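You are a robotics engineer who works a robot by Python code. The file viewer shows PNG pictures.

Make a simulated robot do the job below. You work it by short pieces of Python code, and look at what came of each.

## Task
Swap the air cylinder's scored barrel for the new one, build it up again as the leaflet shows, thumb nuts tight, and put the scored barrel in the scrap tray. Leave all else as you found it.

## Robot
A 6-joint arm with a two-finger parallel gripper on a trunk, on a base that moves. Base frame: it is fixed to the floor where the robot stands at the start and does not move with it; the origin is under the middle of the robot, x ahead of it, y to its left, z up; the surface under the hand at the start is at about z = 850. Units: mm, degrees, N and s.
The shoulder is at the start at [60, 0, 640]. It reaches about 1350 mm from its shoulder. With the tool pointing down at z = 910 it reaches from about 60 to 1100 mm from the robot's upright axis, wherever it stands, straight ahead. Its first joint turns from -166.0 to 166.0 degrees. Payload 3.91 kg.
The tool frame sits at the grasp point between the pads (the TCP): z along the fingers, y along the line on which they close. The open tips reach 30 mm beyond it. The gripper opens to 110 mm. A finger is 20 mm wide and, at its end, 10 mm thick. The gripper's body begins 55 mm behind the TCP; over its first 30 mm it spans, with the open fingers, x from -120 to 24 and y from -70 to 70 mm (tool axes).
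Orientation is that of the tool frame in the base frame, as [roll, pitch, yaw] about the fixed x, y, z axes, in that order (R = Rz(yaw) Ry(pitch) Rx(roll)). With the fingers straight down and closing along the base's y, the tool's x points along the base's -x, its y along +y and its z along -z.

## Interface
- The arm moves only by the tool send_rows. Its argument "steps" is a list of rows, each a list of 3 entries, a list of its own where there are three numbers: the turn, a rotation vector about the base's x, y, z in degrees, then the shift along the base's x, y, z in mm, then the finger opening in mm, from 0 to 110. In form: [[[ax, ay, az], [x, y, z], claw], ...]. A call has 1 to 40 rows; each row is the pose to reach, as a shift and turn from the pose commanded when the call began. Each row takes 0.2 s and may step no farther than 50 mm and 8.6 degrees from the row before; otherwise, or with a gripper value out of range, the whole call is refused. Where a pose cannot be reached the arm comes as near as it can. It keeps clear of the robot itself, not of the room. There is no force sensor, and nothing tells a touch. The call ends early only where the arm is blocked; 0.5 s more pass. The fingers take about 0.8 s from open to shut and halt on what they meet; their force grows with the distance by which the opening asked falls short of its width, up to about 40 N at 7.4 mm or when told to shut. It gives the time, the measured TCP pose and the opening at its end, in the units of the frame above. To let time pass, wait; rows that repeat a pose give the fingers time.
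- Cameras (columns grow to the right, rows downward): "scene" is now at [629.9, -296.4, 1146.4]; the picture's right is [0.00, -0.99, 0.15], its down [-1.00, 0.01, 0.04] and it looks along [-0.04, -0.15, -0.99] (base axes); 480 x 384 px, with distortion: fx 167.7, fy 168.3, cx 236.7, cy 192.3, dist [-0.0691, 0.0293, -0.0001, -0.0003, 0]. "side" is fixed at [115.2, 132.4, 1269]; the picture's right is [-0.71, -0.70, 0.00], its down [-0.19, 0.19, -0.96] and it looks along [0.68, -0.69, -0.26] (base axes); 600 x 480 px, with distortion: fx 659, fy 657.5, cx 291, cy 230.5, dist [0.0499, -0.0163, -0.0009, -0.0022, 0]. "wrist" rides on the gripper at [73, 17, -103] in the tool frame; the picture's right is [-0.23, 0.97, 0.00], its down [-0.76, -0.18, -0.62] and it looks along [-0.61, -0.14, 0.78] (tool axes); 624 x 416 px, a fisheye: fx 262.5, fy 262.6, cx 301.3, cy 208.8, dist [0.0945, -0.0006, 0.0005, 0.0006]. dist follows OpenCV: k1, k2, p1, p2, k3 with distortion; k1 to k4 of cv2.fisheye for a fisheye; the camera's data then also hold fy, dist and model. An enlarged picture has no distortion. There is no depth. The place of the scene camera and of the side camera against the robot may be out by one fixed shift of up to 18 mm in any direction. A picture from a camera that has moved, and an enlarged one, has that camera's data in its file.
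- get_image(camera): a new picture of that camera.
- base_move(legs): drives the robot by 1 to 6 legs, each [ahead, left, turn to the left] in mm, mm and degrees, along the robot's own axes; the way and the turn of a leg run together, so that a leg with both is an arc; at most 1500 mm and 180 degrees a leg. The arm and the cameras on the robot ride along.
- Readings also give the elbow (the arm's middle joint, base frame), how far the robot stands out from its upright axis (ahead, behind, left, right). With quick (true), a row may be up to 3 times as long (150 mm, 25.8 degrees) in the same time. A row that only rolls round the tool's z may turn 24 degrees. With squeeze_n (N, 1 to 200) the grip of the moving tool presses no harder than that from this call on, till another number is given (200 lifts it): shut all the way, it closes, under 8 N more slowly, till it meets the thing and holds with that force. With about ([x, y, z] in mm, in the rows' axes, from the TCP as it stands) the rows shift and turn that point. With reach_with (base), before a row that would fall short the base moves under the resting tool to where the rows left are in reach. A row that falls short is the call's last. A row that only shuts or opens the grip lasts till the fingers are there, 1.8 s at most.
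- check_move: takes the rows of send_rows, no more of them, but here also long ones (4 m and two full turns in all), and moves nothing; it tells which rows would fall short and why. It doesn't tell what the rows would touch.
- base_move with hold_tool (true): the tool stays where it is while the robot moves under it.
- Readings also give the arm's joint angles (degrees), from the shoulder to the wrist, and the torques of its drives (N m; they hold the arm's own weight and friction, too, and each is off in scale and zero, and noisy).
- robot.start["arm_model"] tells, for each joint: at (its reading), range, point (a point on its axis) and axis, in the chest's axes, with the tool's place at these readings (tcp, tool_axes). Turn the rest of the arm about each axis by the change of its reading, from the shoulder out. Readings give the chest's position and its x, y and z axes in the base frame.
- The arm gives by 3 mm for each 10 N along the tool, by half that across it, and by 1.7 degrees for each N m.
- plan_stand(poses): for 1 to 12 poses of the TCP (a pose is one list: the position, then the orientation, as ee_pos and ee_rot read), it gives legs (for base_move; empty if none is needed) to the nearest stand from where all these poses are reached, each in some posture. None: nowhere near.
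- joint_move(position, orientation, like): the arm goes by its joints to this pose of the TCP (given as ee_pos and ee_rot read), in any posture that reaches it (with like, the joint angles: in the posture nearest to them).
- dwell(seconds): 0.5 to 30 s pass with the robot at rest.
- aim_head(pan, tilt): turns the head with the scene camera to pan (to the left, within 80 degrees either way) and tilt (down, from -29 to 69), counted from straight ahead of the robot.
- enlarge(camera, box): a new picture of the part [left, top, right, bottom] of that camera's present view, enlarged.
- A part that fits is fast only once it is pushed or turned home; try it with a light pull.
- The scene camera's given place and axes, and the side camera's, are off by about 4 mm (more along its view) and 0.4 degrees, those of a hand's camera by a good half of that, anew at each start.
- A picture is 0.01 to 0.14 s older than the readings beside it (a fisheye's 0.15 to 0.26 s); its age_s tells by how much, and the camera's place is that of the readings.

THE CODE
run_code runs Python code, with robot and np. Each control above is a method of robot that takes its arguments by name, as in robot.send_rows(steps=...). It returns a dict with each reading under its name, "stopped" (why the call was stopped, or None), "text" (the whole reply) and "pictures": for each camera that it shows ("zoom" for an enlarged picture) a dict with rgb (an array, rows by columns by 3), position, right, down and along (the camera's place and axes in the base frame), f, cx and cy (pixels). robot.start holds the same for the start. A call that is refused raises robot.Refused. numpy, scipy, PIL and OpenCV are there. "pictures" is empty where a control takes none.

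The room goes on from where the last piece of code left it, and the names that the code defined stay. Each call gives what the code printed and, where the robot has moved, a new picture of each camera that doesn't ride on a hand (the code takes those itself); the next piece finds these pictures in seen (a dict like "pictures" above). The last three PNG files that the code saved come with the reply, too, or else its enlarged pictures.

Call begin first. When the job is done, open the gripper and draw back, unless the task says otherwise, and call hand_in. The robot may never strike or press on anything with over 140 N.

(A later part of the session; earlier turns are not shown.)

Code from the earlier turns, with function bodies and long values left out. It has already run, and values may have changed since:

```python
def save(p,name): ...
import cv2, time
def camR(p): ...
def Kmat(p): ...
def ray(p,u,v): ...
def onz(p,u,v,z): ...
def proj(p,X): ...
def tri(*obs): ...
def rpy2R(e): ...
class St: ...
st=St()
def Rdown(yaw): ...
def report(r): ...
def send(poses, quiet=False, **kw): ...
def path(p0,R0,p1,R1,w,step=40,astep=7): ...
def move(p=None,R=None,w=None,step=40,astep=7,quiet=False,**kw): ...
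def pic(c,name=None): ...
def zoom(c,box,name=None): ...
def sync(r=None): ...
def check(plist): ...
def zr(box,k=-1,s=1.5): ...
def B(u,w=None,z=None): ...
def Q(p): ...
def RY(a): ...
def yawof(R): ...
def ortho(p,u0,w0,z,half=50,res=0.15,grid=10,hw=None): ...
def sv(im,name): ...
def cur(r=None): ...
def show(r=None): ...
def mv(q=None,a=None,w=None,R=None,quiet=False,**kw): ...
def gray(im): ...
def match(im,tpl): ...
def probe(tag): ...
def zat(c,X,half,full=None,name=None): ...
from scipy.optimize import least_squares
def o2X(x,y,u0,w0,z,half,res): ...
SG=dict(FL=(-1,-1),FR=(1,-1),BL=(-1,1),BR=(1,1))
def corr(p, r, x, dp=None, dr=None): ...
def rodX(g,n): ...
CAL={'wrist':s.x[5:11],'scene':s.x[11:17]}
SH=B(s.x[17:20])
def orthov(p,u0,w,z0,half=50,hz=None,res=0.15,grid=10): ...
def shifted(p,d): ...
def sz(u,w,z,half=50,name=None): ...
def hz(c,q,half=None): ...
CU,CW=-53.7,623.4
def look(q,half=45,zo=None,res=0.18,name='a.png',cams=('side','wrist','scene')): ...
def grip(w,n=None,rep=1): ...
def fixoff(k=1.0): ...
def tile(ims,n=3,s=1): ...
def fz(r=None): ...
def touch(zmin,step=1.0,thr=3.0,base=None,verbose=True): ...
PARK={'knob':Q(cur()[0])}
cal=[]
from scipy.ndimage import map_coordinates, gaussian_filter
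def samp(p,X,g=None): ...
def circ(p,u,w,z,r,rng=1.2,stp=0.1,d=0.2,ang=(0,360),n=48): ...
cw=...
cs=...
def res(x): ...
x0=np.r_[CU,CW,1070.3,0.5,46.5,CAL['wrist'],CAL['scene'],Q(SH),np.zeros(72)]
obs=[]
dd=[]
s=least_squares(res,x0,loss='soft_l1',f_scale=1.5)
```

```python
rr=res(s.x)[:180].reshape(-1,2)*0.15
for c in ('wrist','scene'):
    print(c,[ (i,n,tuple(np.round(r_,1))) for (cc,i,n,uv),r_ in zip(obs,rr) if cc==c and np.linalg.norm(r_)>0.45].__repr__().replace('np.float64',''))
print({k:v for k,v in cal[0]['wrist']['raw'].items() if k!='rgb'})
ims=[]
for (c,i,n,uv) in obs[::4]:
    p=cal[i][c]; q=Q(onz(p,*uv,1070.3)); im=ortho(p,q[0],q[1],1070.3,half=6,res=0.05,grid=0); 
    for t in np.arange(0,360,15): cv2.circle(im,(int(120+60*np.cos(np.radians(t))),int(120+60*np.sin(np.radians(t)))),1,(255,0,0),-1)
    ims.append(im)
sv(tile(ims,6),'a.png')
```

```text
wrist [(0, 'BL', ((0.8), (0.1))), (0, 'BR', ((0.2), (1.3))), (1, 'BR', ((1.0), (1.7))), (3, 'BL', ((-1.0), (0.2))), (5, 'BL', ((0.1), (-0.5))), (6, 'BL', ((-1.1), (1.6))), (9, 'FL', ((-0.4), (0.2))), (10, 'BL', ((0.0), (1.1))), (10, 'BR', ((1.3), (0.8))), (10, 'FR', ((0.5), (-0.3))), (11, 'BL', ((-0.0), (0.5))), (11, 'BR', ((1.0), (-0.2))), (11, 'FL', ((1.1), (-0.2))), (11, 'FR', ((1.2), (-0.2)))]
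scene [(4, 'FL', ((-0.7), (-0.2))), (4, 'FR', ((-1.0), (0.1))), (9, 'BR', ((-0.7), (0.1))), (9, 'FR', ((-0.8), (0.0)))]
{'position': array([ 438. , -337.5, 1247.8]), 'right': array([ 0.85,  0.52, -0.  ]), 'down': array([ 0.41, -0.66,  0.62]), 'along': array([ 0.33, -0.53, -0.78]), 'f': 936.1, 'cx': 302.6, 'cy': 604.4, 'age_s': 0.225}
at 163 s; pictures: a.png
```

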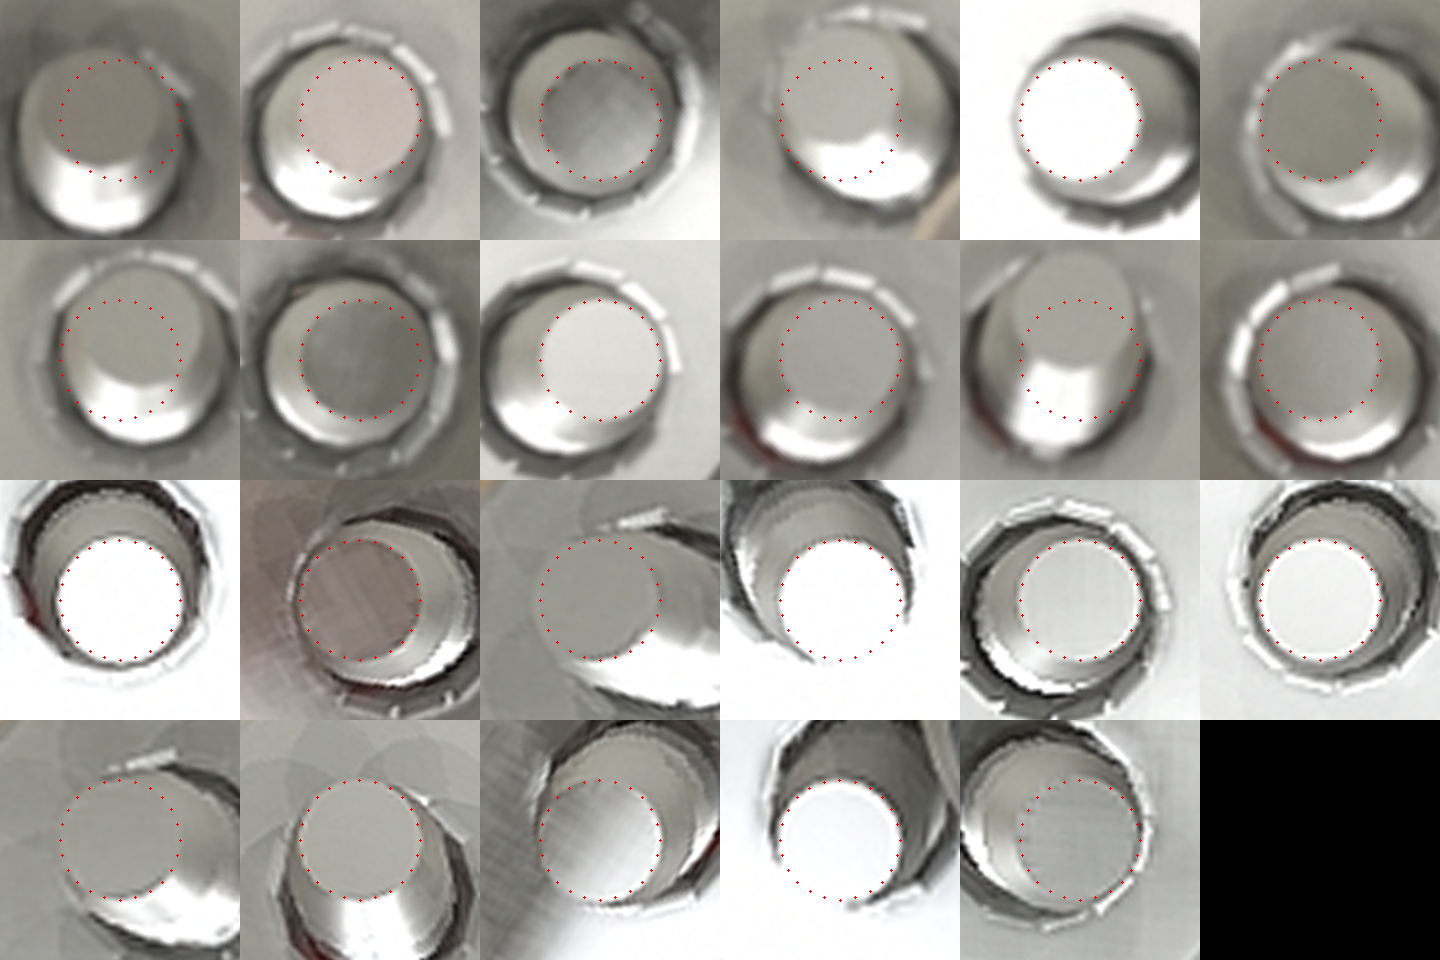

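```python
obs_all=list(obs); keep=[o for o,d_ in zip(obs_all,dd) if np.linalg.norm(d_)<0.6]; obs=keep
for it in range(3):
    s=least_squares(res,s.x,loss='soft_l1',f_scale=1.0); rr=res(s.x)[:2*len(obs)].reshape(-1,2)*0.15
    print(len(obs),rr.std().round(3),s.x[:5],s.x[5:11],s.x[11:17],s.x[17:20])
    if it<2: obs=[o for o,r_ in zip(obs,rr) if np.linalg.norm(r_)<0.35]
print(s.x[20:].reshape(-1,6)[:,:3]); DD=s.x[20:].reshape(-1,6)
CAL={'wrist':s.x[5:11].copy(),'scene':s.x[11:17].copy()}; G=s.x[:5].copy(); SH=B(s.x[17:20])
for n in SG: print(n,Q(rodX(G,n)))
# check with the finger tips in the tool frame
def toolcam(p,r):
    tp,tR=cur(r); q=dict(p); q['position']=tR.inv().apply(np.array(p['position'])-tp)
    for k in ('right','down','along'): q[k]=tR.inv().apply(np.array(p[k],float))
    q.pop('g',None); return q
ims=[]
for c in ('wrist','scene'):
    full=toolcam(corr(pic(c),st.last,CAL[c],SH if c=='scene' else None),st.last)
    for sy in (-1,1):
        u,v=proj(full,[0,sy*25,27]); z=zoom(c,[u-50,v-45,u+50,v+45]); z=toolcam(corr(z,st.last,CAL[c],SH if c=='scene' else None),st.last)
        im=z['rgb'].copy(); hw=st.last['width']/2
        pts=[[x,sy*hw,zz] for x in (-10,10) for zz in (30,20,10)]+[[x,sy*(hw+10),30] for x in (-10,10)]
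        for x,y in proj(z,pts): cv2.circle(im,(int(round(x)),int(round(y))),2,(255,0,0),-1)
        ims.append(im)
sv(tile(ims,4,0.8),'a.png')
```

```text
52 0.236 [ -53.6   623.48 1070.35    0.78   46.69] [-0.44 -1.42  1.93  0.06 -0.26  0.04] [ 2.56 -8.56 -0.12  0.22 -0.03 -0.26] [ 4.   -7.5  -7.02]
45 0.073 [ -53.53  623.5  1070.36    0.8    46.66] [-0.92 -1.42  1.65  0.04 -0.1   0.04] [ 2.75 -8.63  0.77  0.2  -0.1  -0.25] [ 4.13 -7.47 -6.24]
45 0.073 [ -53.53  623.5  1070.36    0.8    46.66] [-0.92 -1.42  1.65  0.04 -0.1   0.04] [ 2.75 -8.63  0.77  0.2  -0.1  -0.25] [ 4.13 -7.47 -6.24]
[[ 0.03 -0.02  0.18]
 [ 0.3   0.2  -0.09]
 [-0.05 -0.1   0.09]
 [ 0.26  0.12  0.54]
 [ 0.27 -1.05 -1.31]
 [ 0.38  0.13  0.46]
 [ 0.09 -0.16  0.06]
 [-0.06  0.16 -0.27]
 [ 0.11  0.19  0.01]
 [-0.74 -0.98 -0.52]
 [-0.1   0.13  0.08]
 [-1.29  0.78 -0.02]]
FL [ -76.53  599.84 1070.36]
FR [ -29.87  600.5  1070.36]
BL [ -77.18  646.5  1070.36]
BR [ -30.53  647.15 1070.36]
at 163 s; pictures: a.png
```

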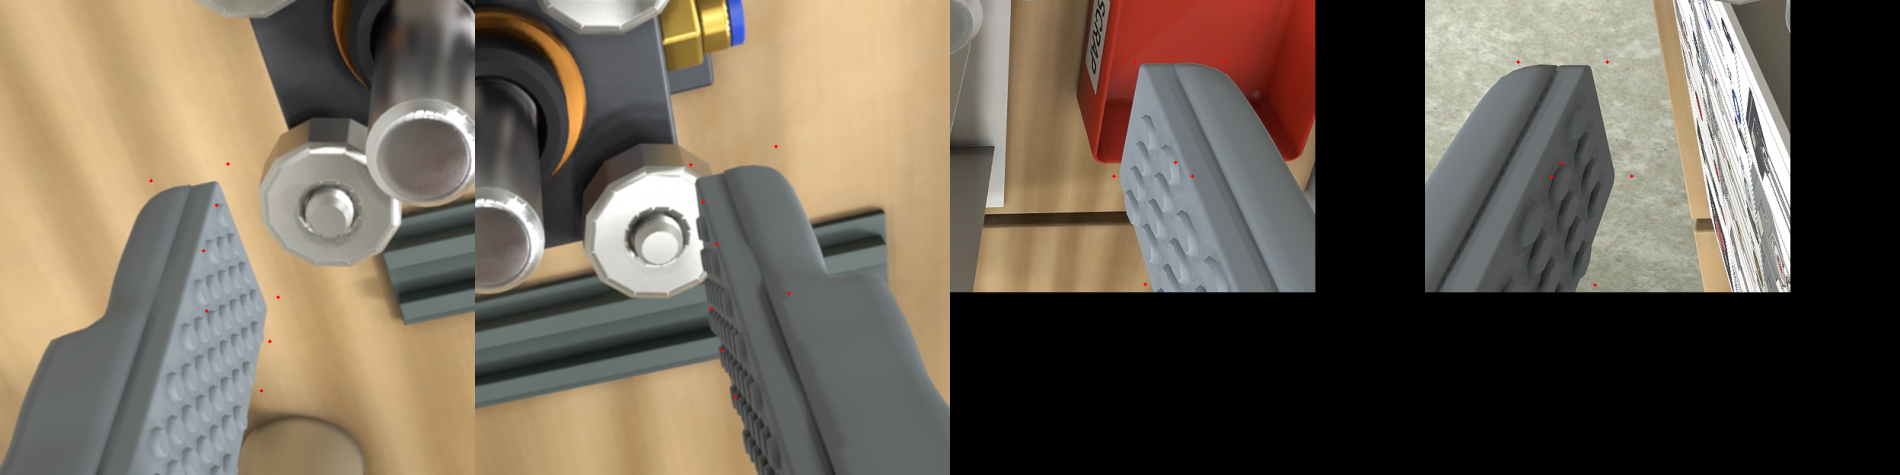

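```python
FZ={}; rF=st.last
for c in ('wrist','scene'):
    full=toolcam(corr(pic(c),st.last,CAL[c],SH if c=='scene' else None),st.last)
    for sy in (-1,1):
        u,v=proj(full,[0,sy*25,27]); FZ[c,sy]=zoom(c,[u-50,v-45,u+50,v+45])
k=2496/1900
fobs=[('wrist',-1,1,(217,182)),('wrist',-1,-1,(266,312)),('wrist',1,1,(222,179)),('scene',-1,-1,(191,65)),('scene',-1,1,(170,177)),('scene',1,-1,(165,66)),('scene',1,1,(189,177))]
def res2(x):
    o=list(res(x[:-3])); X={'wrist':x[5:11],'scene':x[11:17]}; hx,dl,zt=x[-3:]
    for c,sy,sx,uv in fobs:
        p=toolcam(corr(FZ[c,sy],rF,X[c],B(x[17:20]) if c=='scene' else None),rF); P=np.array([sx*hx,sy*(rF['width']/2+dl),zt])
        o+=list((proj(p,P)-np.array(uv)*k)*np.linalg.norm(P-p['position'])/p['f']/0.15)
    return np.array(o+[(hx-10)/0.7,(dl-1)/1,(zt-30)/0.7])
s2_=least_squares(res2,np.r_[s.x,10,1,30],loss='soft_l1',f_scale=1.5); x=s2_.x; rr=res2(x)
print(rr[:2*len(obs)].std()*0.15,rr[-17:-3]*0.15); print(x[:5],x[5:11],x[11:17],x[17:20],x[-3:])
print(x[20:-3].reshape(-1,6)[:,:3])
```

```text
0.1194753088050684 [ 0.18 -0.12  0.25 -0.72  0.19 -0.04  0.23  0.11  0.16  0.02 -0.02 -0.08  0.21  0.04]
[ -53.54  623.34 1070.19    0.65   46.67] [ 0.51  0.33  2.87  0.51 -0.4   0.26] [ 3.61 -9.24  1.46  0.09 -0.22 -0.13] [ 4.17 -7.33 -5.46] [ 9.58  1.01 29.26]
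[[ 0.57 -0.23  0.33]
 [-0.09 -0.28  0.07]
 [-0.86 -0.13  0.19]
 [ 0.84  0.63  0.71]
 [ 0.39 -0.2  -1.32]
 [ 0.46  0.88  0.35]
 [ 0.46 -0.17 -0.02]
 [-0.36 -0.18 -0.28]
 [-0.37 -0.22  0.  ]
 [-0.86 -1.45 -0.17]
 [ 0.44  0.18 -0.09]
 [-0.84  1.4   0.19]]
at 163 s; pictures: 372_zoom.png, 374_zoom.png, 375_zoom.png
```

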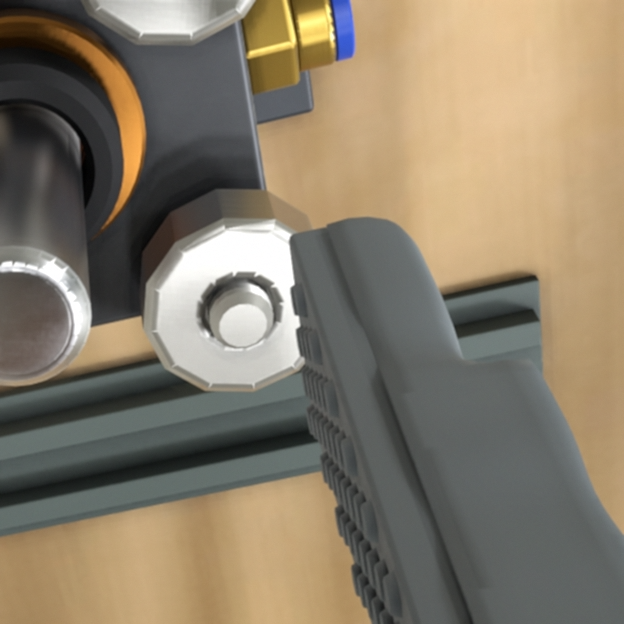

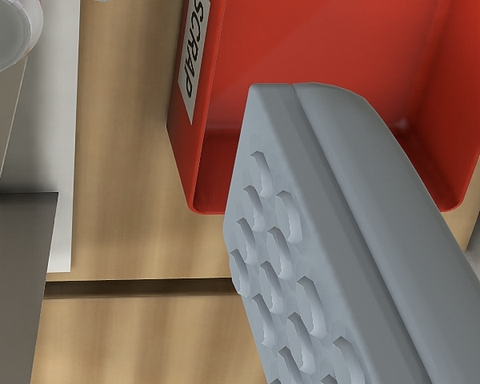

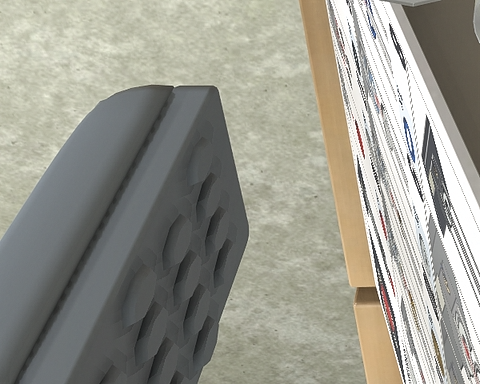

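```python
def res3(x):
    o=list(res(x[:-5])); X={'wrist':x[5:11],'scene':x[11:17]}; hx,dl,zt,ox,oy=x[-5:]
    for c,sy,sx,uv in fobs:
        p=toolcam(corr(FZ[c,sy],rF,X[c],B(x[17:20]) if c=='scene' else None),rF); P=np.array([sx*hx+ox,sy*(rF['width']/2+dl)+oy,zt])
        o+=list((proj(p,P)-np.array(uv)*k)*np.linalg.norm(P-p['position'])/p['f']/0.15)
    return np.array(o+[(hx-10)/0.7,(dl-1)/1,(zt-30)/2,ox/2,oy/2])
s3=least_squares(res3,np.r_[s.x,10,1,30,0,0],loss='soft_l1',f_scale=1.5); x=s3.x; rr=res3(x)
print(rr[:2*len(obs)].std()*0.15,rr[-19:-5]*0.15); print(x[:5],x[5:11],x[11:17],x[17:20],x[-5:],s3.cost,s2_.cost,s.cost)
print(np.sqrt(np.diag(np.linalg.inv(s3.jac.T@s3.jac)))[-5:])
# side camera: finger tips at the 12 poses
ims=[]
for i in (0,5,6,7,11,8):
    d=cal[i]; q=Q(cur(d['r'])[0]+x[20:-5].reshape(-1,6)[i,:3]); print(d['a'],q)
    ims.append(orthov(d['side'],round(q[0]),q[1],round(q[2])-22,half=42,hz=16,res=0.14))
sv(tile(ims,3),'a.png')
```

```text
0.11306281990734658 [ 0.3  -0.07  0.38 -0.55  0.15  0.06  0.3   0.06  0.17  0.04 -0.08 -0.15  0.2   0.05]
[ -53.49  623.57 1070.34    0.67   46.71] [-0.85  0.42  2.1   0.51 -0.15  0.24] [ 2.68 -9.07  1.15  0.1  -0.07 -0.17] [ 4.16 -7.35 -5.72] [ 9.63  0.97 28.93 -1.02  0.13] 45.446622878730466 51.711431237221994 18.516358280858157
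[0.12 0.22 0.61 0.3  0.27]
0 [ -53.13  622.36 1145.43]
90 [ -55.69  623.99 1191.57]
0 [ -53.93  621.84 1188.87]
-90 [ -54.21  622.67 1189.12]
90 [ -52.67  621.16 1144.78]
-90 [ -86.39  601.39 1144.  ]
at 163 s; pictures: a.png
```

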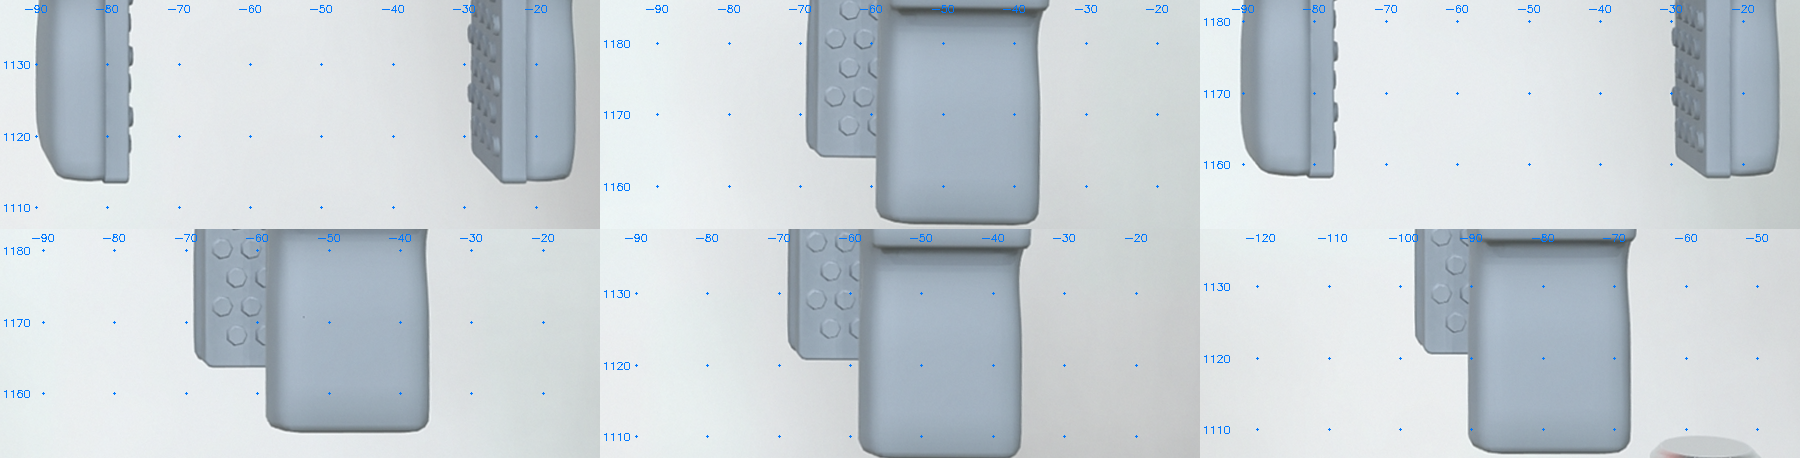

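```python
CAL={'wrist':x[5:11].copy(),'scene':x[11:17].copy()}; G=x[:5].copy(); G[4]=46.5; SH=B(x[17:20]); FO=-1.0
ROD={n:Q(rodX(G,n)) for n in SG}; CU,CW=G[0],G[1]; print(ROD)
def goto(q,a=None,w=None,it=2,tol=0.6,R=None,**kw):
    r=mv(q,a,w,R=R,quiet=True,**kw)
    for i in range(it):
        e=cur()[0]-st.p
        if np.linalg.norm(e)<tol: break
        st.p=st.p+0.6*e; r=mv(q,quiet=True)
    show(); return r
n='FR'; u,w=ROD[n][:2]
mv([u,w,1145],45,32,quiet=True); goto([u,w,1104],45,32,step=15)
L=look([u,w,1070.3],half=35,res=0.14)
```

```text
{'FL': array([ -76.47,  600.05, 1070.34]), 'FR': array([ -29.97,  600.6 , 1070.34]), 'BL': array([ -77.02,  646.55, 1070.34]), 'BR': array([ -30.52,  647.09, 1070.34])}
q [ -30.19  599.84 1103.7 ] cmd [ -29.97  600.6  1104.  ] yaw 44.9 tilt(u,w) [0.   0.28] w 31.6
at 168 s; pictures: scene, side, a.png
```

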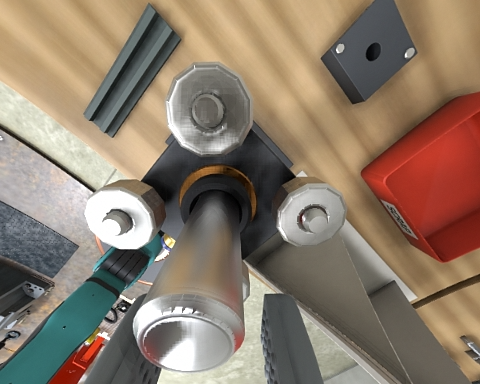

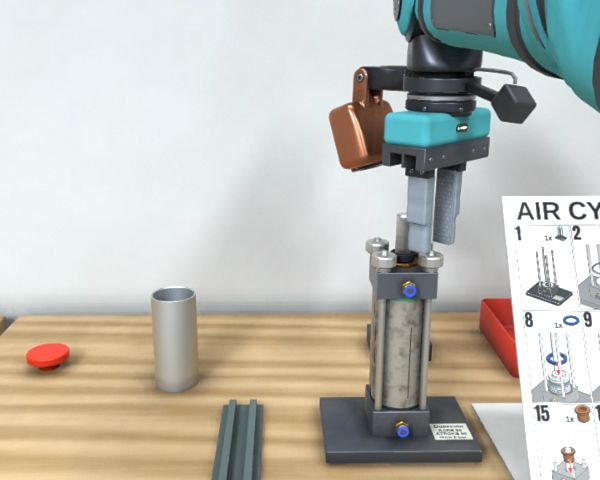

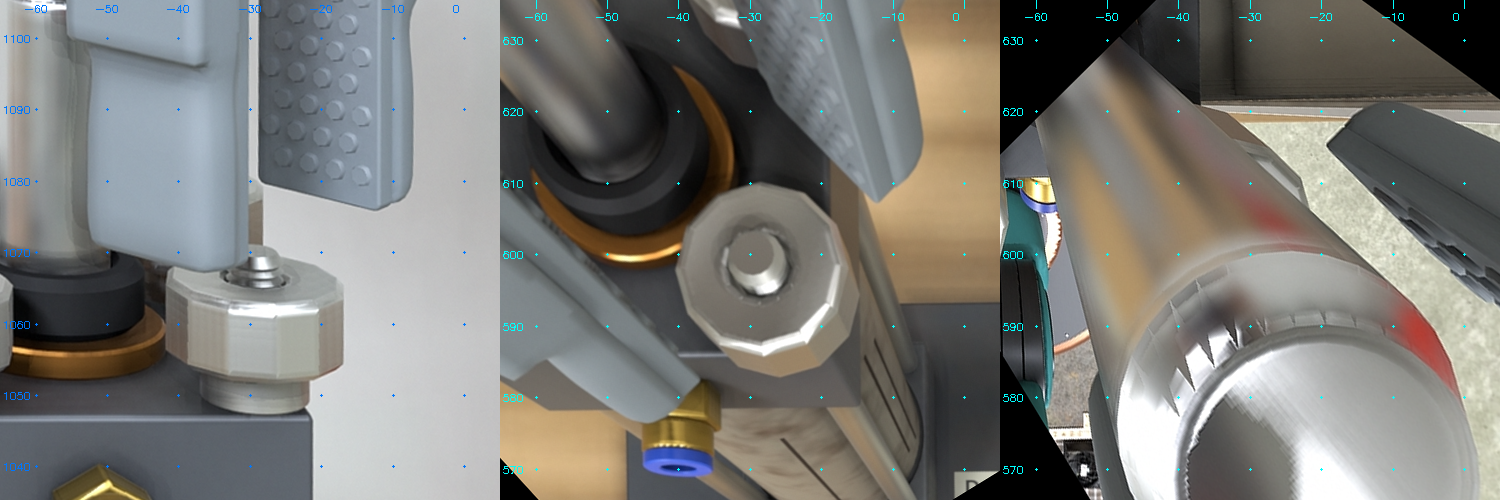

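```python
ZN=1088.0
goto([u,w,ZN],45,31,step=6); goto([u,w,ZN],15,31,it=1)
b0=sz(u,w,1062,50)
r=grip(0,40,1); print(r['joint torques'])
for a in (20,25,30,40,50,60,75):
    r=mv([u,w,ZN+0.004*(a-15)],a); print('   ',r['joint torques'])
grip(31,None); mv([u,w,1104],45,step=8)
b1=sz(u,w,1062,50)
sv(tile([orthov(x_,u-10,w,1062,half=30,hz=22,res=0.08,grid=10) for x_ in (b0,b1)]),'a.png')
```

```text
q [ -29.91  599.7  1087.5 ] cmd [ -29.97  600.6  1088.  ] yaw 44.9 tilt(u,w) [0.   0.28] w 31.6
q [ -29.98  600.48 1088.8 ] cmd [ -29.97  600.6  1088.  ] yaw 14.8 tilt(u,w) [0.29 0.08] w 31.6
q [ -29.77  600.55 1088.7 ] cmd [ -29.97  600.6  1088.  ] yaw 15.1 tilt(u,w) [0.14 0.25] w 23.0
[-0.88, -23.25, 0.39, -17.36, 0.78, 0.59, -0.12]
q [ -30.33  598.14 1087.8 ] cmd [ -29.97  600.6  1088.02] yaw 19.9 tilt(u,w) [0.27 0.42] w 22.3
    [-1.46, -21.87, 0.06, -18.3, 1.1, 0.11, 0.0]
q [ -30.33  598.57 1087.8 ] cmd [ -29.97  600.6  1088.04] yaw 24.1 tilt(u,w) [0.46 0.2 ] w 22.2
    [-1.84, -21.71, 0.56, -18.48, 1.0, 0.18, -0.33]
q [ -30.19  598.71 1087.8 ] cmd [ -29.97  600.6  1088.06] yaw 29.2 tilt(u,w) [0.26 0.15] w 22.2
    [-1.89, -21.87, 0.7, -17.96, 1.04, -0.03, -0.41]
q [ -28.14  599.63 1088.  ] cmd [ -29.97  600.6  1088.1 ] yaw 39.3 tilt(u,w) [0.2  0.55] w 22.2
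    [-2.58, -23.52, 0.29, -17.49, 1.34, 0.79, -0.37]
q [ -27.93  599.84 1088.  ] cmd [ -29.97  600.6  1088.14] yaw 49.7 tilt(u,w) [0.04 0.36] w 22.2
    [-1.85, -23.45, 0.5, -16.91, 1.07, 1.05, -0.17]
q [ -27.93  599.13 1089.2 ] cmd [ -29.97  600.6  1088.18] yaw 59.3 tilt(u,w) [0.17 0.48] w 22.2
    [-4.19, -24.3, 0.25, -16.95, 1.65, 1.29, 0.03]
q [ -27.79  599.7  1089.2 ] cmd [ -29.97  600.6  1088.24] yaw 74.7 tilt(u,w) [0.2  0.36] w 22.2
    [-3.7, -23.8, 0.5, -17.32, 2.23, 1.47, -0.05]
q [ -29.91  600.12 1087.2 ] cmd [ -29.97  600.6  1088.24] yaw 74.7 tilt(u,w) [-0.4   0.42] w 31.3
q [ -29.27  600.48 1103.7 ] cmd [ -29.97  600.6  1104.  ] yaw 45.1 tilt(u,w) [-0.21  0.21] w 31.3
at 181 s; pictures: scene, side, a.png
```

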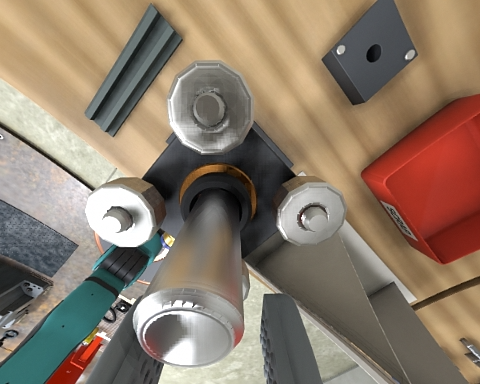

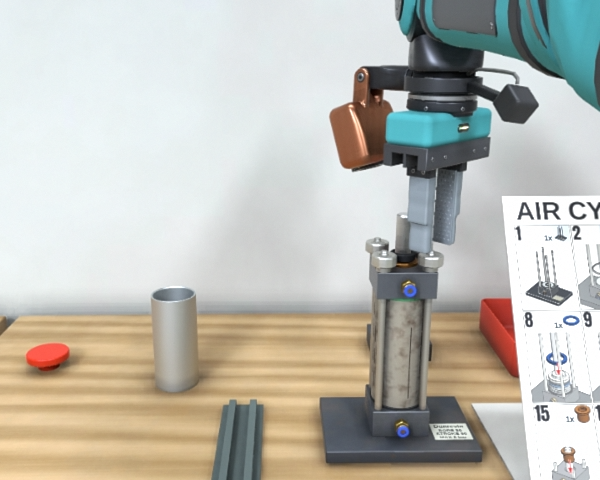

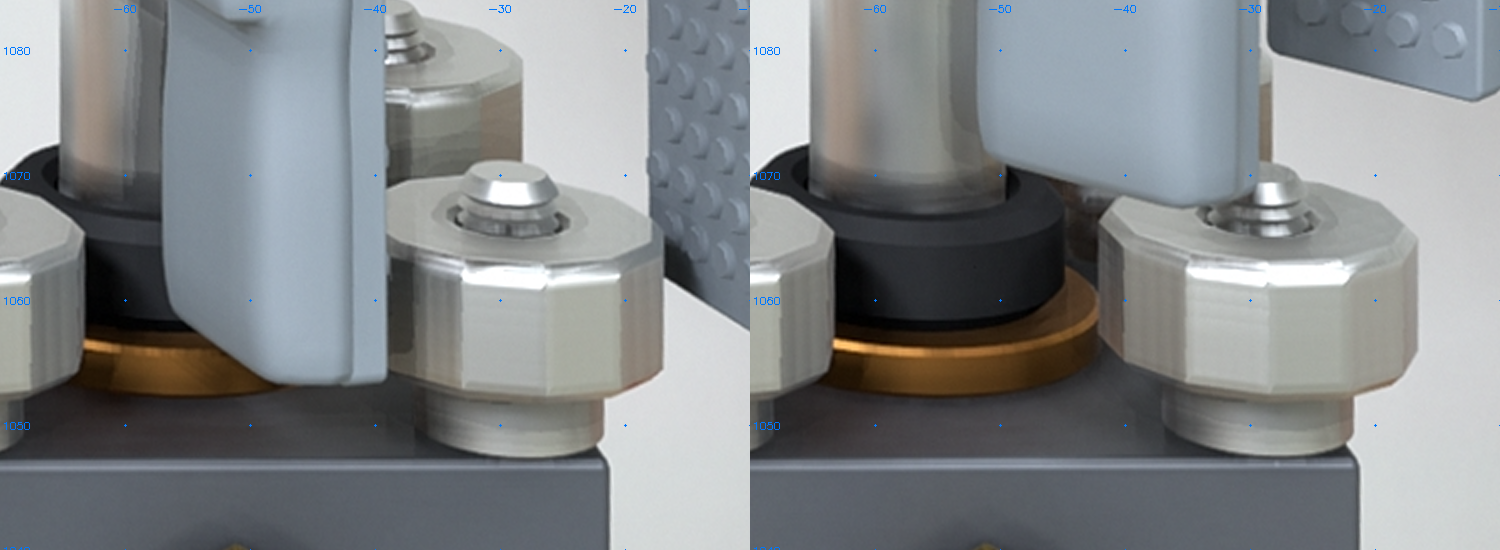

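```python
def stroke(u,w,z0,z1,a0,a1,n=15,op=31,log=None):
    # fingers are open around the nut; turn back to a0, grip, turn to a1, open
    r=mv([u,w,z0],a0,op,quiet=True,astep=8.4)
    e=cur()[0]-st.p; st.p=st.p+0.5*e
    r=send([(B(u,w,z0),st.R,op)],quiet=True)
    r=send([(st.p,st.R,0)],quiet=True,squeeze_n=n); w0=r['width']; f0=fz()
    r=mv([u,w,z1],a1,0,quiet=True,astep=8.4); tq=r['joint torques']; w1=r['width']; qq=Q(r['ee_pos']); df=float(np.mean(fz()-f0)); ya=yawof(cur()[1])
    r=send([(st.p,st.R,op)],quiet=True)
    print('  w %.1f %.1f t7 %.2f j1 %.1f dF %.1f lag %.1f'%(w0,w1,tq[6],tq[0],df,(a1-ya+180)%360-180),qq-[u,w,z1])
    return tq[6],w1
t0=time.time()
u,w=-29.5,600.3
goto([u,w,ZN],45,31,step=6)
for i in range(6): stroke(u,w,ZN+0.2*i,ZN+0.2*(i+1),15,75)
mv([u,w,1106],45,step=8)
b2=sz(u,w,1062,50)
sv(tile([orthov(x_,-40,600.6,1062,half=30,hz=22,res=0.08,grid=10) for x_ in (b1,b2)]),'a.png'); print(time.time()-t0)
```

```text
q [ -29.63  599.98 1087.9 ] cmd [ -29.5  600.3 1088. ] yaw 45.1 tilt(u,w) [-0.21  0.21] w 31.3
  w 24.3 22.7 t7 -0.11 j1 -0.8 dF 0.4 lag 0.2 [ 0.51  0.88 -0.6 ]
  w 24.0 23.3 t7 0.03 j1 -2.3 dF -3.3 lag -0.1 [-0.76 -0.11 -1.5 ]
  w 24.0 24.0 t7 0.04 j1 -2.1 dF 1.5 lag 0.4 [1.29 0.81 1.5 ]
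  w 23.3 22.6 t7 -0.15 j1 -0.1 dF -0.0 lag 0.3 [-0.83  0.1  -0.7 ]
  w 24.0 22.7 t7 -0.03 j1 -1.4 dF -1.8 lag -0.1 [ 0.44  0.1  -0.1 ]
  w 24.2 24.0 t7 0.01 j1 -2.0 dF -0.9 lag -0.2 [ 1.36  0.6  -1.  ]
q [ -30.05  600.4  1106.9 ] cmd [ -29.5  600.3 1106. ] yaw 44.9 tilt(u,w) [-0.07 -0.07] w 30.8
143.350444316864
at 225 s; pictures: scene, side, a.png
```

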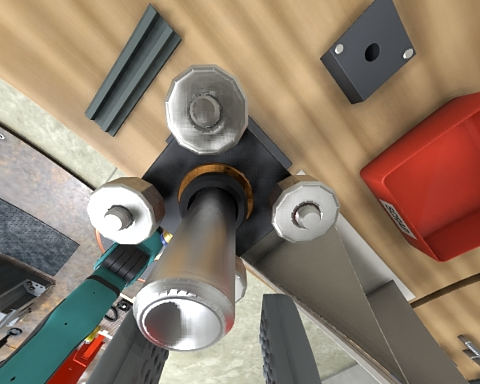

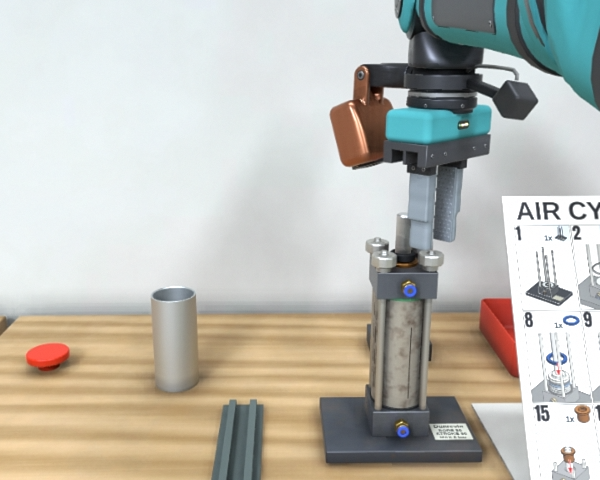

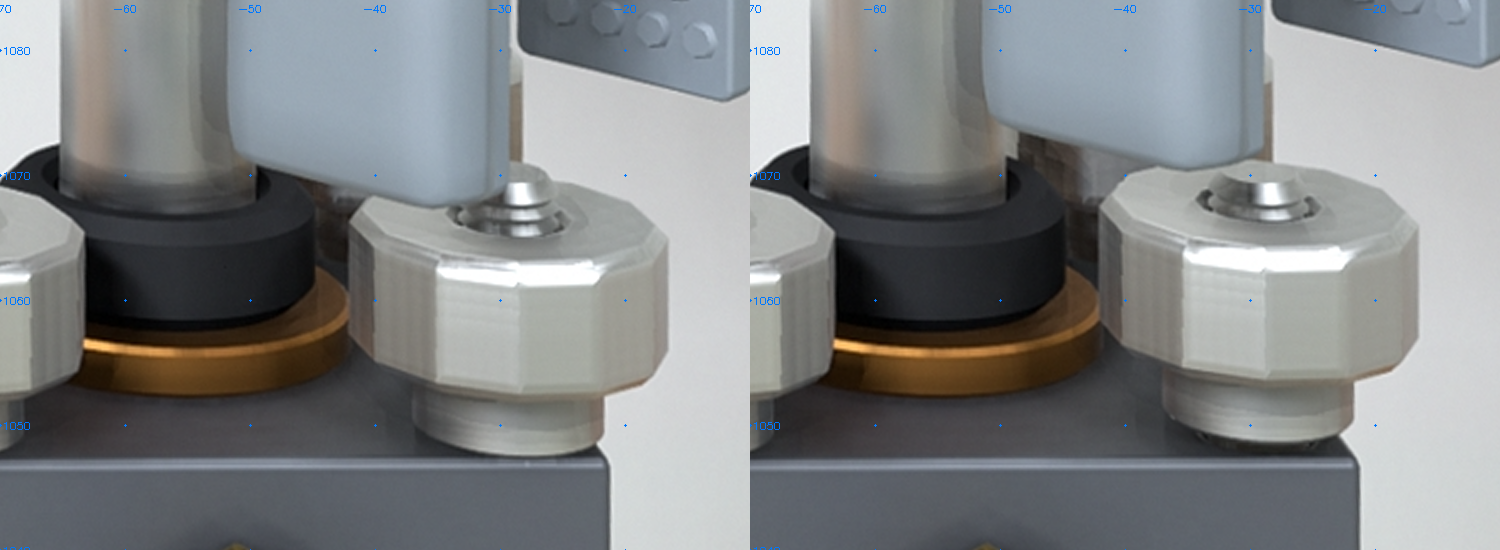

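```python
PITCH=1.25
def roll(q0,q1,a0,a1,w,astep=23):
    n=int(np.ceil(abs(a1-a0)/astep)); q0=np.array(q0,float); q1=np.array(q1,float)
    return [(B(q0+(q1-q0)*k/n),RY(a0+(a1-a0)*k/n),w) for k in range(1,n+1)]
def yawc(): return yawof(st.R)
def wrap(a): return (a+180)%360-180
def spin(q0,q1,a0,a1,w):
    try: return send(roll(q0,q1,a0,a1,w),quiet=True)
    except robot.Refused as e:
        if not getattr(st,'told',0): print('refused:',e); st.told=1
        return send(roll(q0,q1,a0,a1,w,8.4),quiet=True)
def unstroke(u,w,z,a0,a1,op=31,n=15,pull=3.0):
    q=np.array([u,w,z]); ac=a1+wrap(yawc()-a1)
    if st.w<op: send([(st.p,st.R,op)],quiet=True)
    if np.linalg.norm(Q(st.p)-q)>0.05: send([(B(q),st.R,op)],quiet=True)
    r=spin(q,q,ac,a0,op); f0=fz(); e=cur()[0]-st.p; st.p=st.p+0.4*e
    r=send([(B(q),st.R,op),(B(q),st.R,0)],quiet=True,squeeze_n=n); w0=r['width']
    r=spin(q,q,a0,a1,0); t7=r['joint torques'][6]; df=None
    if pull:
        r=send([(B(q+[0,0,pull]),st.R,0)]*2,quiet=True); df=float(np.mean(fz()-f0))
    print('  z %.1f w %.1f %.1f t7 %.2f j1 %.1f dF %s'%(z,w0,r['width'],t7,r['joint torques'][0],df and round(df,1)),Q(r['ee_pos'])-q)
    return df
t0=time.time(); T0=st.last['time']
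z=1092.8
goto([u,w,z],45,31,step=6)
for i in range(6):
    df=unstroke(u,w,z,0,90)
    if df>-3: print('free?'); break
print(time.time()-t0,st.last['time']-T0)
b3=sz(u,w,1062,50); sv(orthov(b3,-40,600.6,1062,half=30,hz=22,res=0.08),'a.png')
```

```text
q [ -29.63  599.41 1093.  ] cmd [ -29.5  600.3 1092.8] yaw 45.0 tilt(u,w) [-0. -0.] w 30.8
  z 1092.8 w 22.8 22.8 t7 -0.06 j1 -2.1 dF -8.7 [ 1.36  1.45 -0.2 ]
  z 1092.8 w 22.6 22.6 t7 -0.02 j1 -2.3 dF -6.0 [-0.76  1.31  0.  ]
  z 1092.8 w 22.6 22.6 t7 -0.08 j1 0.3 dF -6.3 [1.   0.25 0.5 ]
  z 1092.8 w 22.9 23.0 t7 -0.07 j1 -1.5 dF -3.8 [1.99 0.39 1.1 ]
  z 1092.8 w 22.7 22.7 t7 -0.06 j1 -2.1 dF -6.7 [0.93 0.88 1.2 ]
  z 1092.8 w 22.7 22.7 t7 -0.01 j1 -0.7 dF -9.0 [ 0.72 -1.45  0.3 ]
115.72961521148682 39.79999999999998
at 265 s; pictures: scene, side, a.png
```

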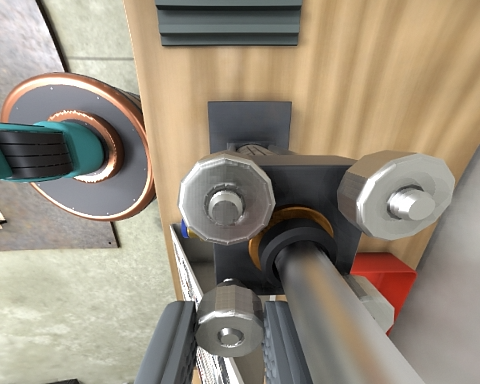

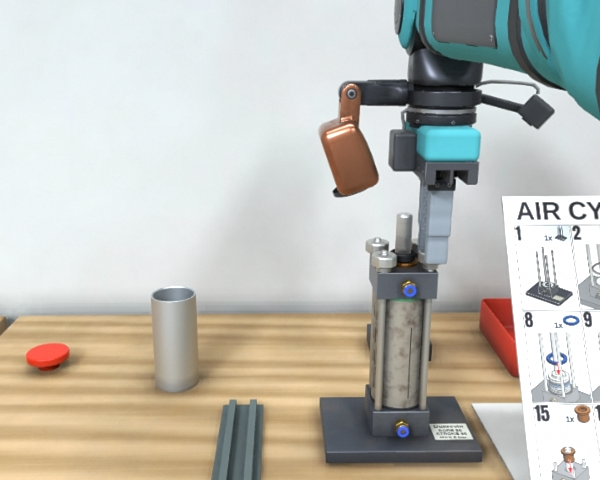

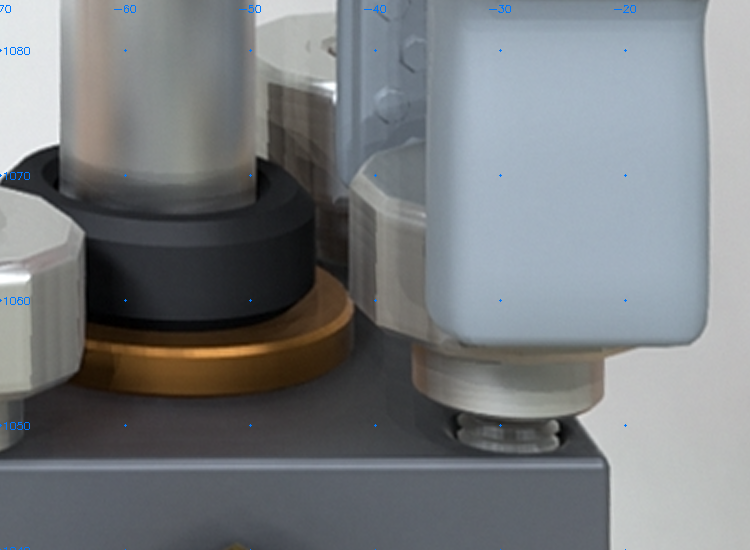

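```python
H={'FR':3.1}
def unscrew(n,k,a0,a1,u,w,pull=3.0):
    for i in range(k):
        z=max(1092.8,1088.3+H[n]); df=unstroke(u,w,z,a0,a1,pull=pull); H[n]+=PITCH*abs(a1-a0)/360
        if df is not None and df>-2.5: print('free?',H[n]); return True
    print('H',H[n]); return False
u,w=-29.2,600.6
t0=time.time(); unscrew('FR',12,0,90,u,w); print(time.time()-t0)
b3=sz(u,w,1062,50); sv(orthov(b3,-40,600.6,1062,half=30,hz=22,res=0.08),'a.png')
```

```text
z 1092.8 w 22.7 22.7 t7 -0.05 j1 1.9 dF -6.6 [0.14 0.51 1.5 ]
  z 1092.8 w 22.7 22.7 t7 -0.04 j1 -1.9 dF -3.5 [-0.36  0.16 -0.1 ]
  z 1092.8 w 22.8 22.8 t7 0.01 j1 -3.0 dF -6.5 [0.49 0.72 0.2 ]
  z 1092.8 w 22.8 22.8 t7 -0.02 j1 -0.7 dF -6.8 [ 0.85  0.65 -0.4 ]
  z 1092.8 w 22.6 22.6 t7 -0.07 j1 -0.2 dF -4.9 [-0.5   1.57  2.4 ]
  z 1093.0 w 22.6 22.6 t7 0.02 j1 0.2 dF -0.7 [-1.28  0.51  4.34]
free? 4.975
108.57699751853943
at 307 s; pictures: scene, side, a.png
```

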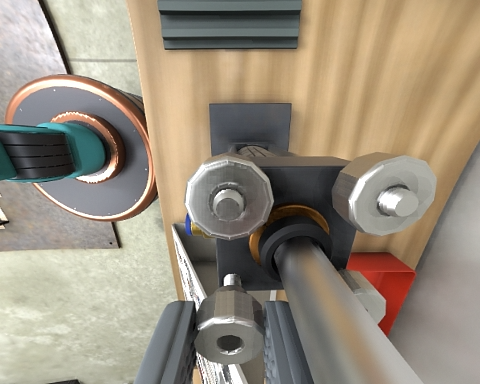

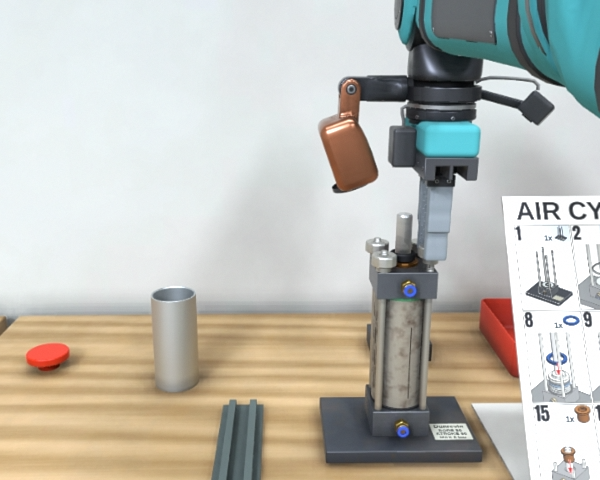

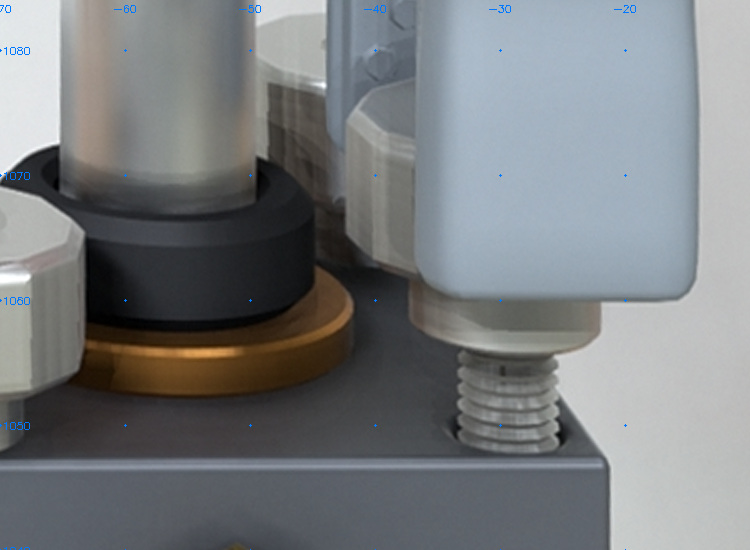

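```python
r=mv([u,w,1118],90,0,step=2.5); print(fz())
b3=sz(u,w,1075,50); sv(orthov(b3,-40,600.6,1072,half=30,hz=26,res=0.09),'a.png')
def park(name,q,zguess,a=0,op=34,up=60):
    mv([q[0],q[1],1150],a,quiet=True); goto([q[0],q[1],zguess+7],a,it=1,step=30)
    ok=touch(zguess-6,1.2,thr=2.5)
    if not ok: print('NO TOUCH'); return False
    qq=Q(st.p); mv(qq+[0,0,0.8],quiet=True); PARK[name]=Q(cur()[0]); print(name,PARK[name])
    send([(st.p,st.R,op)]*2,quiet=True); mv(Q(st.p)+[0,0,up],step=12,quiet=True); return True
mv([u,w,1150],90,0,quiet=True)
park('nFR',[-400,560],852+38.5)
W=hz('wrist',[-400,560,869],60); sv(ortho(W,-400,560,869,half=25,res=0.1),'b.png')
```

```text
q [ -29.34  601.25 1119.5 ] cmd [ -29.2  600.6 1118. ] yaw 89.9 tilt(u,w) [-0.3  0.2] w 22.6
[-40.45 -33.81]
q [-397.82  559.32  897.6 ] cmd [-400.   560.   897.5] yaw -0.0 tilt(u,w) [-0.1  0. ] w 22.6
touch [(896.3, 895.4, 0.1), (895.1, 895.1, -0.4), (893.9, 893.5, 0.1), (892.7, 892.3, -0.4), (891.5, 890.7, 0.4), (890.3, 889.1, 0.0), (889.1, 889.5, -0.3), (887.9, 889.3, 0.7), (886.7, 889.0, 2.6)]
nFR [-399.94  563.    889.  ]
at 325 s; pictures: scene, side, a.png, b.png
```

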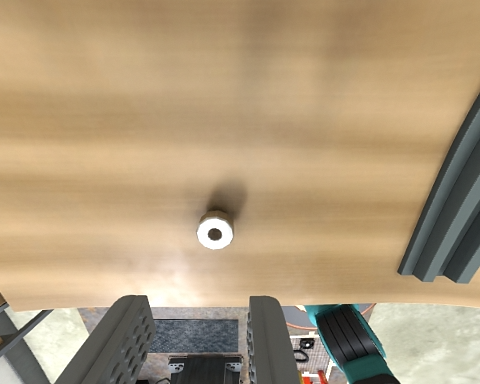

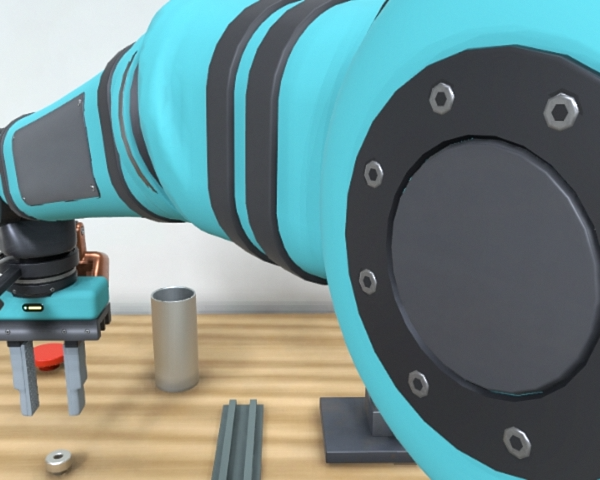

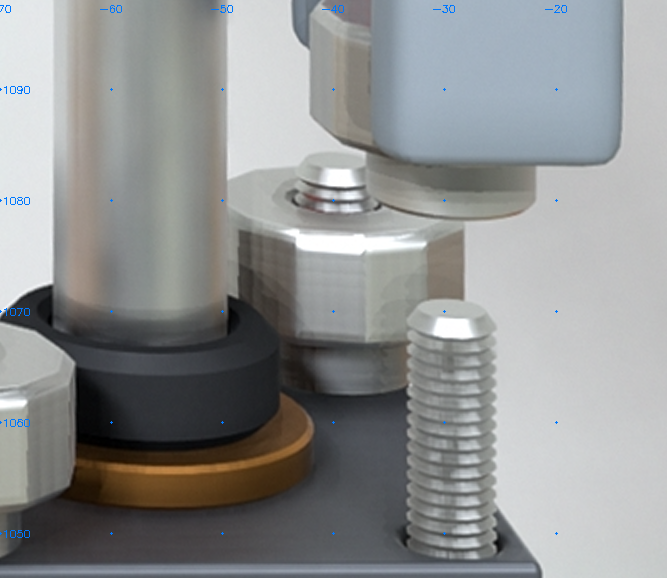

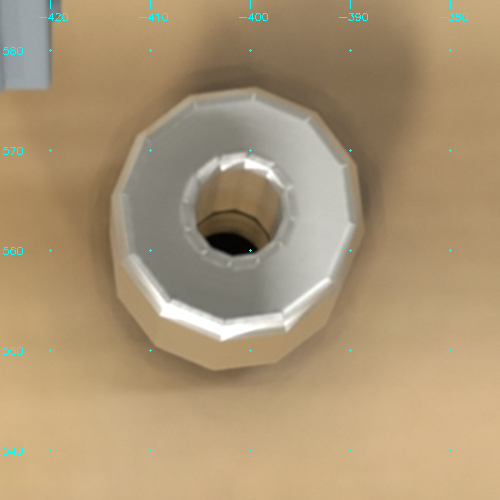

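```python
def loosen(n,am,wide=True):
    u,w=ROD[n][:2]+[0.5,0]
    mv([Q(st.p)[0],Q(st.p)[1],1150],quiet=True); mv([u,w,1150],am,31,quiet=True); goto([u,w,1106],am,31,step=15,it=3)
    goto([u,w,ZN],am,31,step=6)
    unstroke(u,w,ZN,am-30,am+30,n=40,pull=0); H[n]=0.0
    for i in range(4): unstroke(u,w,ZN+H[n],am-30,am+30,n=20,pull=0); H[n]+=PITCH/6
    h=45 if wide else 30
    while H[n]<4.2:
        z=max(1092.8,1088.3+H[n]) if wide else ZN+H[n]
        unstroke(u,w,z,am-h,am+h,pull=0); H[n]+=PITCH*2*h/360
    for i in range(8):
        z=max(1092.8,1088.3+H[n]); df=unstroke(u,w,z,am-h,am+h,pull=3.5); H[n]+=PITCH*2*h/360
        if df>-2.5: print('free?',H[n]); break
    b=sz(u,w,1065,50); sv(orthov(b,u,w,1065,half=30,hz=22,res=0.09),'a.png')
    return u,w
t0=time.time(); u,w=loosen('BL',45); print(time.time()-t0)
```

```text
q [ -76.08  645.59 1106.8 ] cmd [ -76.52  646.55 1106.  ] yaw 44.8 tilt(u,w) [-0.14  0.28] w 30.6
q [ -77.22  647.   1087.4 ] cmd [ -76.52  646.55 1088.  ] yaw 44.8 tilt(u,w) [-0.14  0.28] w 30.6
  z 1088.0 w 23.1 22.2 t7 -0.07 j1 -0.3 dF None [-1.48  0.39  0.  ]
  z 1088.0 w 23.8 23.8 t7 -0.02 j1 -0.3 dF None [-0.28  0.46  1.6 ]
  z 1088.2 w 24.1 24.1 t7 0.00 j1 -0.0 dF None [ 0.36 -0.04  0.39]
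  z 1088.4 w 22.5 22.7 t7 0.00 j1 1.5 dF None [0.86 0.74 1.18]
  z 1088.6 w 23.9 23.8 t7 0.01 j1 -1.7 dF None [-0.21  0.39  0.17]
  z 1092.8 w 22.5 22.5 t7 -0.03 j1 2.2 dF None [-0.98  0.17  0.2 ]
  z 1092.8 w 22.6 22.6 t7 -0.01 j1 -0.3 dF None [-0.13  1.31  0.1 ]
  z 1092.8 w 22.7 22.7 t7 0.01 j1 2.0 dF None [-0.84  0.32  1.1 ]
  z 1092.8 w 22.7 22.7 t7 -0.03 j1 -0.6 dF None [-0.42 -0.11  0.8 ]
  z 1092.8 w 22.6 22.6 t7 -0.09 j1 -2.9 dF None [ 1.77  1.38 -0.1 ]
  z 1092.8 w 22.9 22.9 t7 -0.01 j1 -1.2 dF None [0.08 0.53 0.5 ]
  z 1092.8 w 22.9 22.9 t7 -0.02 j1 -2.2 dF None [ 1.63  1.09 -1.5 ]
  z 1092.8 w 22.7 22.7 t7 -0.05 j1 -1.9 dF None [-1.62  1.09  0.4 ]
  z 1092.8 w 22.8 22.8 t7 -0.02 j1 1.7 dF None [-1.48  0.95 -0.6 ]
  z 1092.8 w 22.7 22.7 t7 -0.02 j1 -0.1 dF None [-0.28 -0.82  1.1 ]
  z 1092.8 w 22.7 22.7 t7 -0.02 j1 -0.7 dF None [ 0.29  0.74 -0.7 ]
  z 1092.8 w 22.6 22.6 t7 0.03 j1 -2.4 dF -6.2 [0.5  0.39 0.6 ]
  z 1092.9 w 22.6 22.6 t7 -0.06 j1 -0.2 dF -0.1 [ 0.36 -1.74  3.92]
free? 4.895833333333334
244.2081491947174
at 430 s; pictures: scene, side, a.png
```

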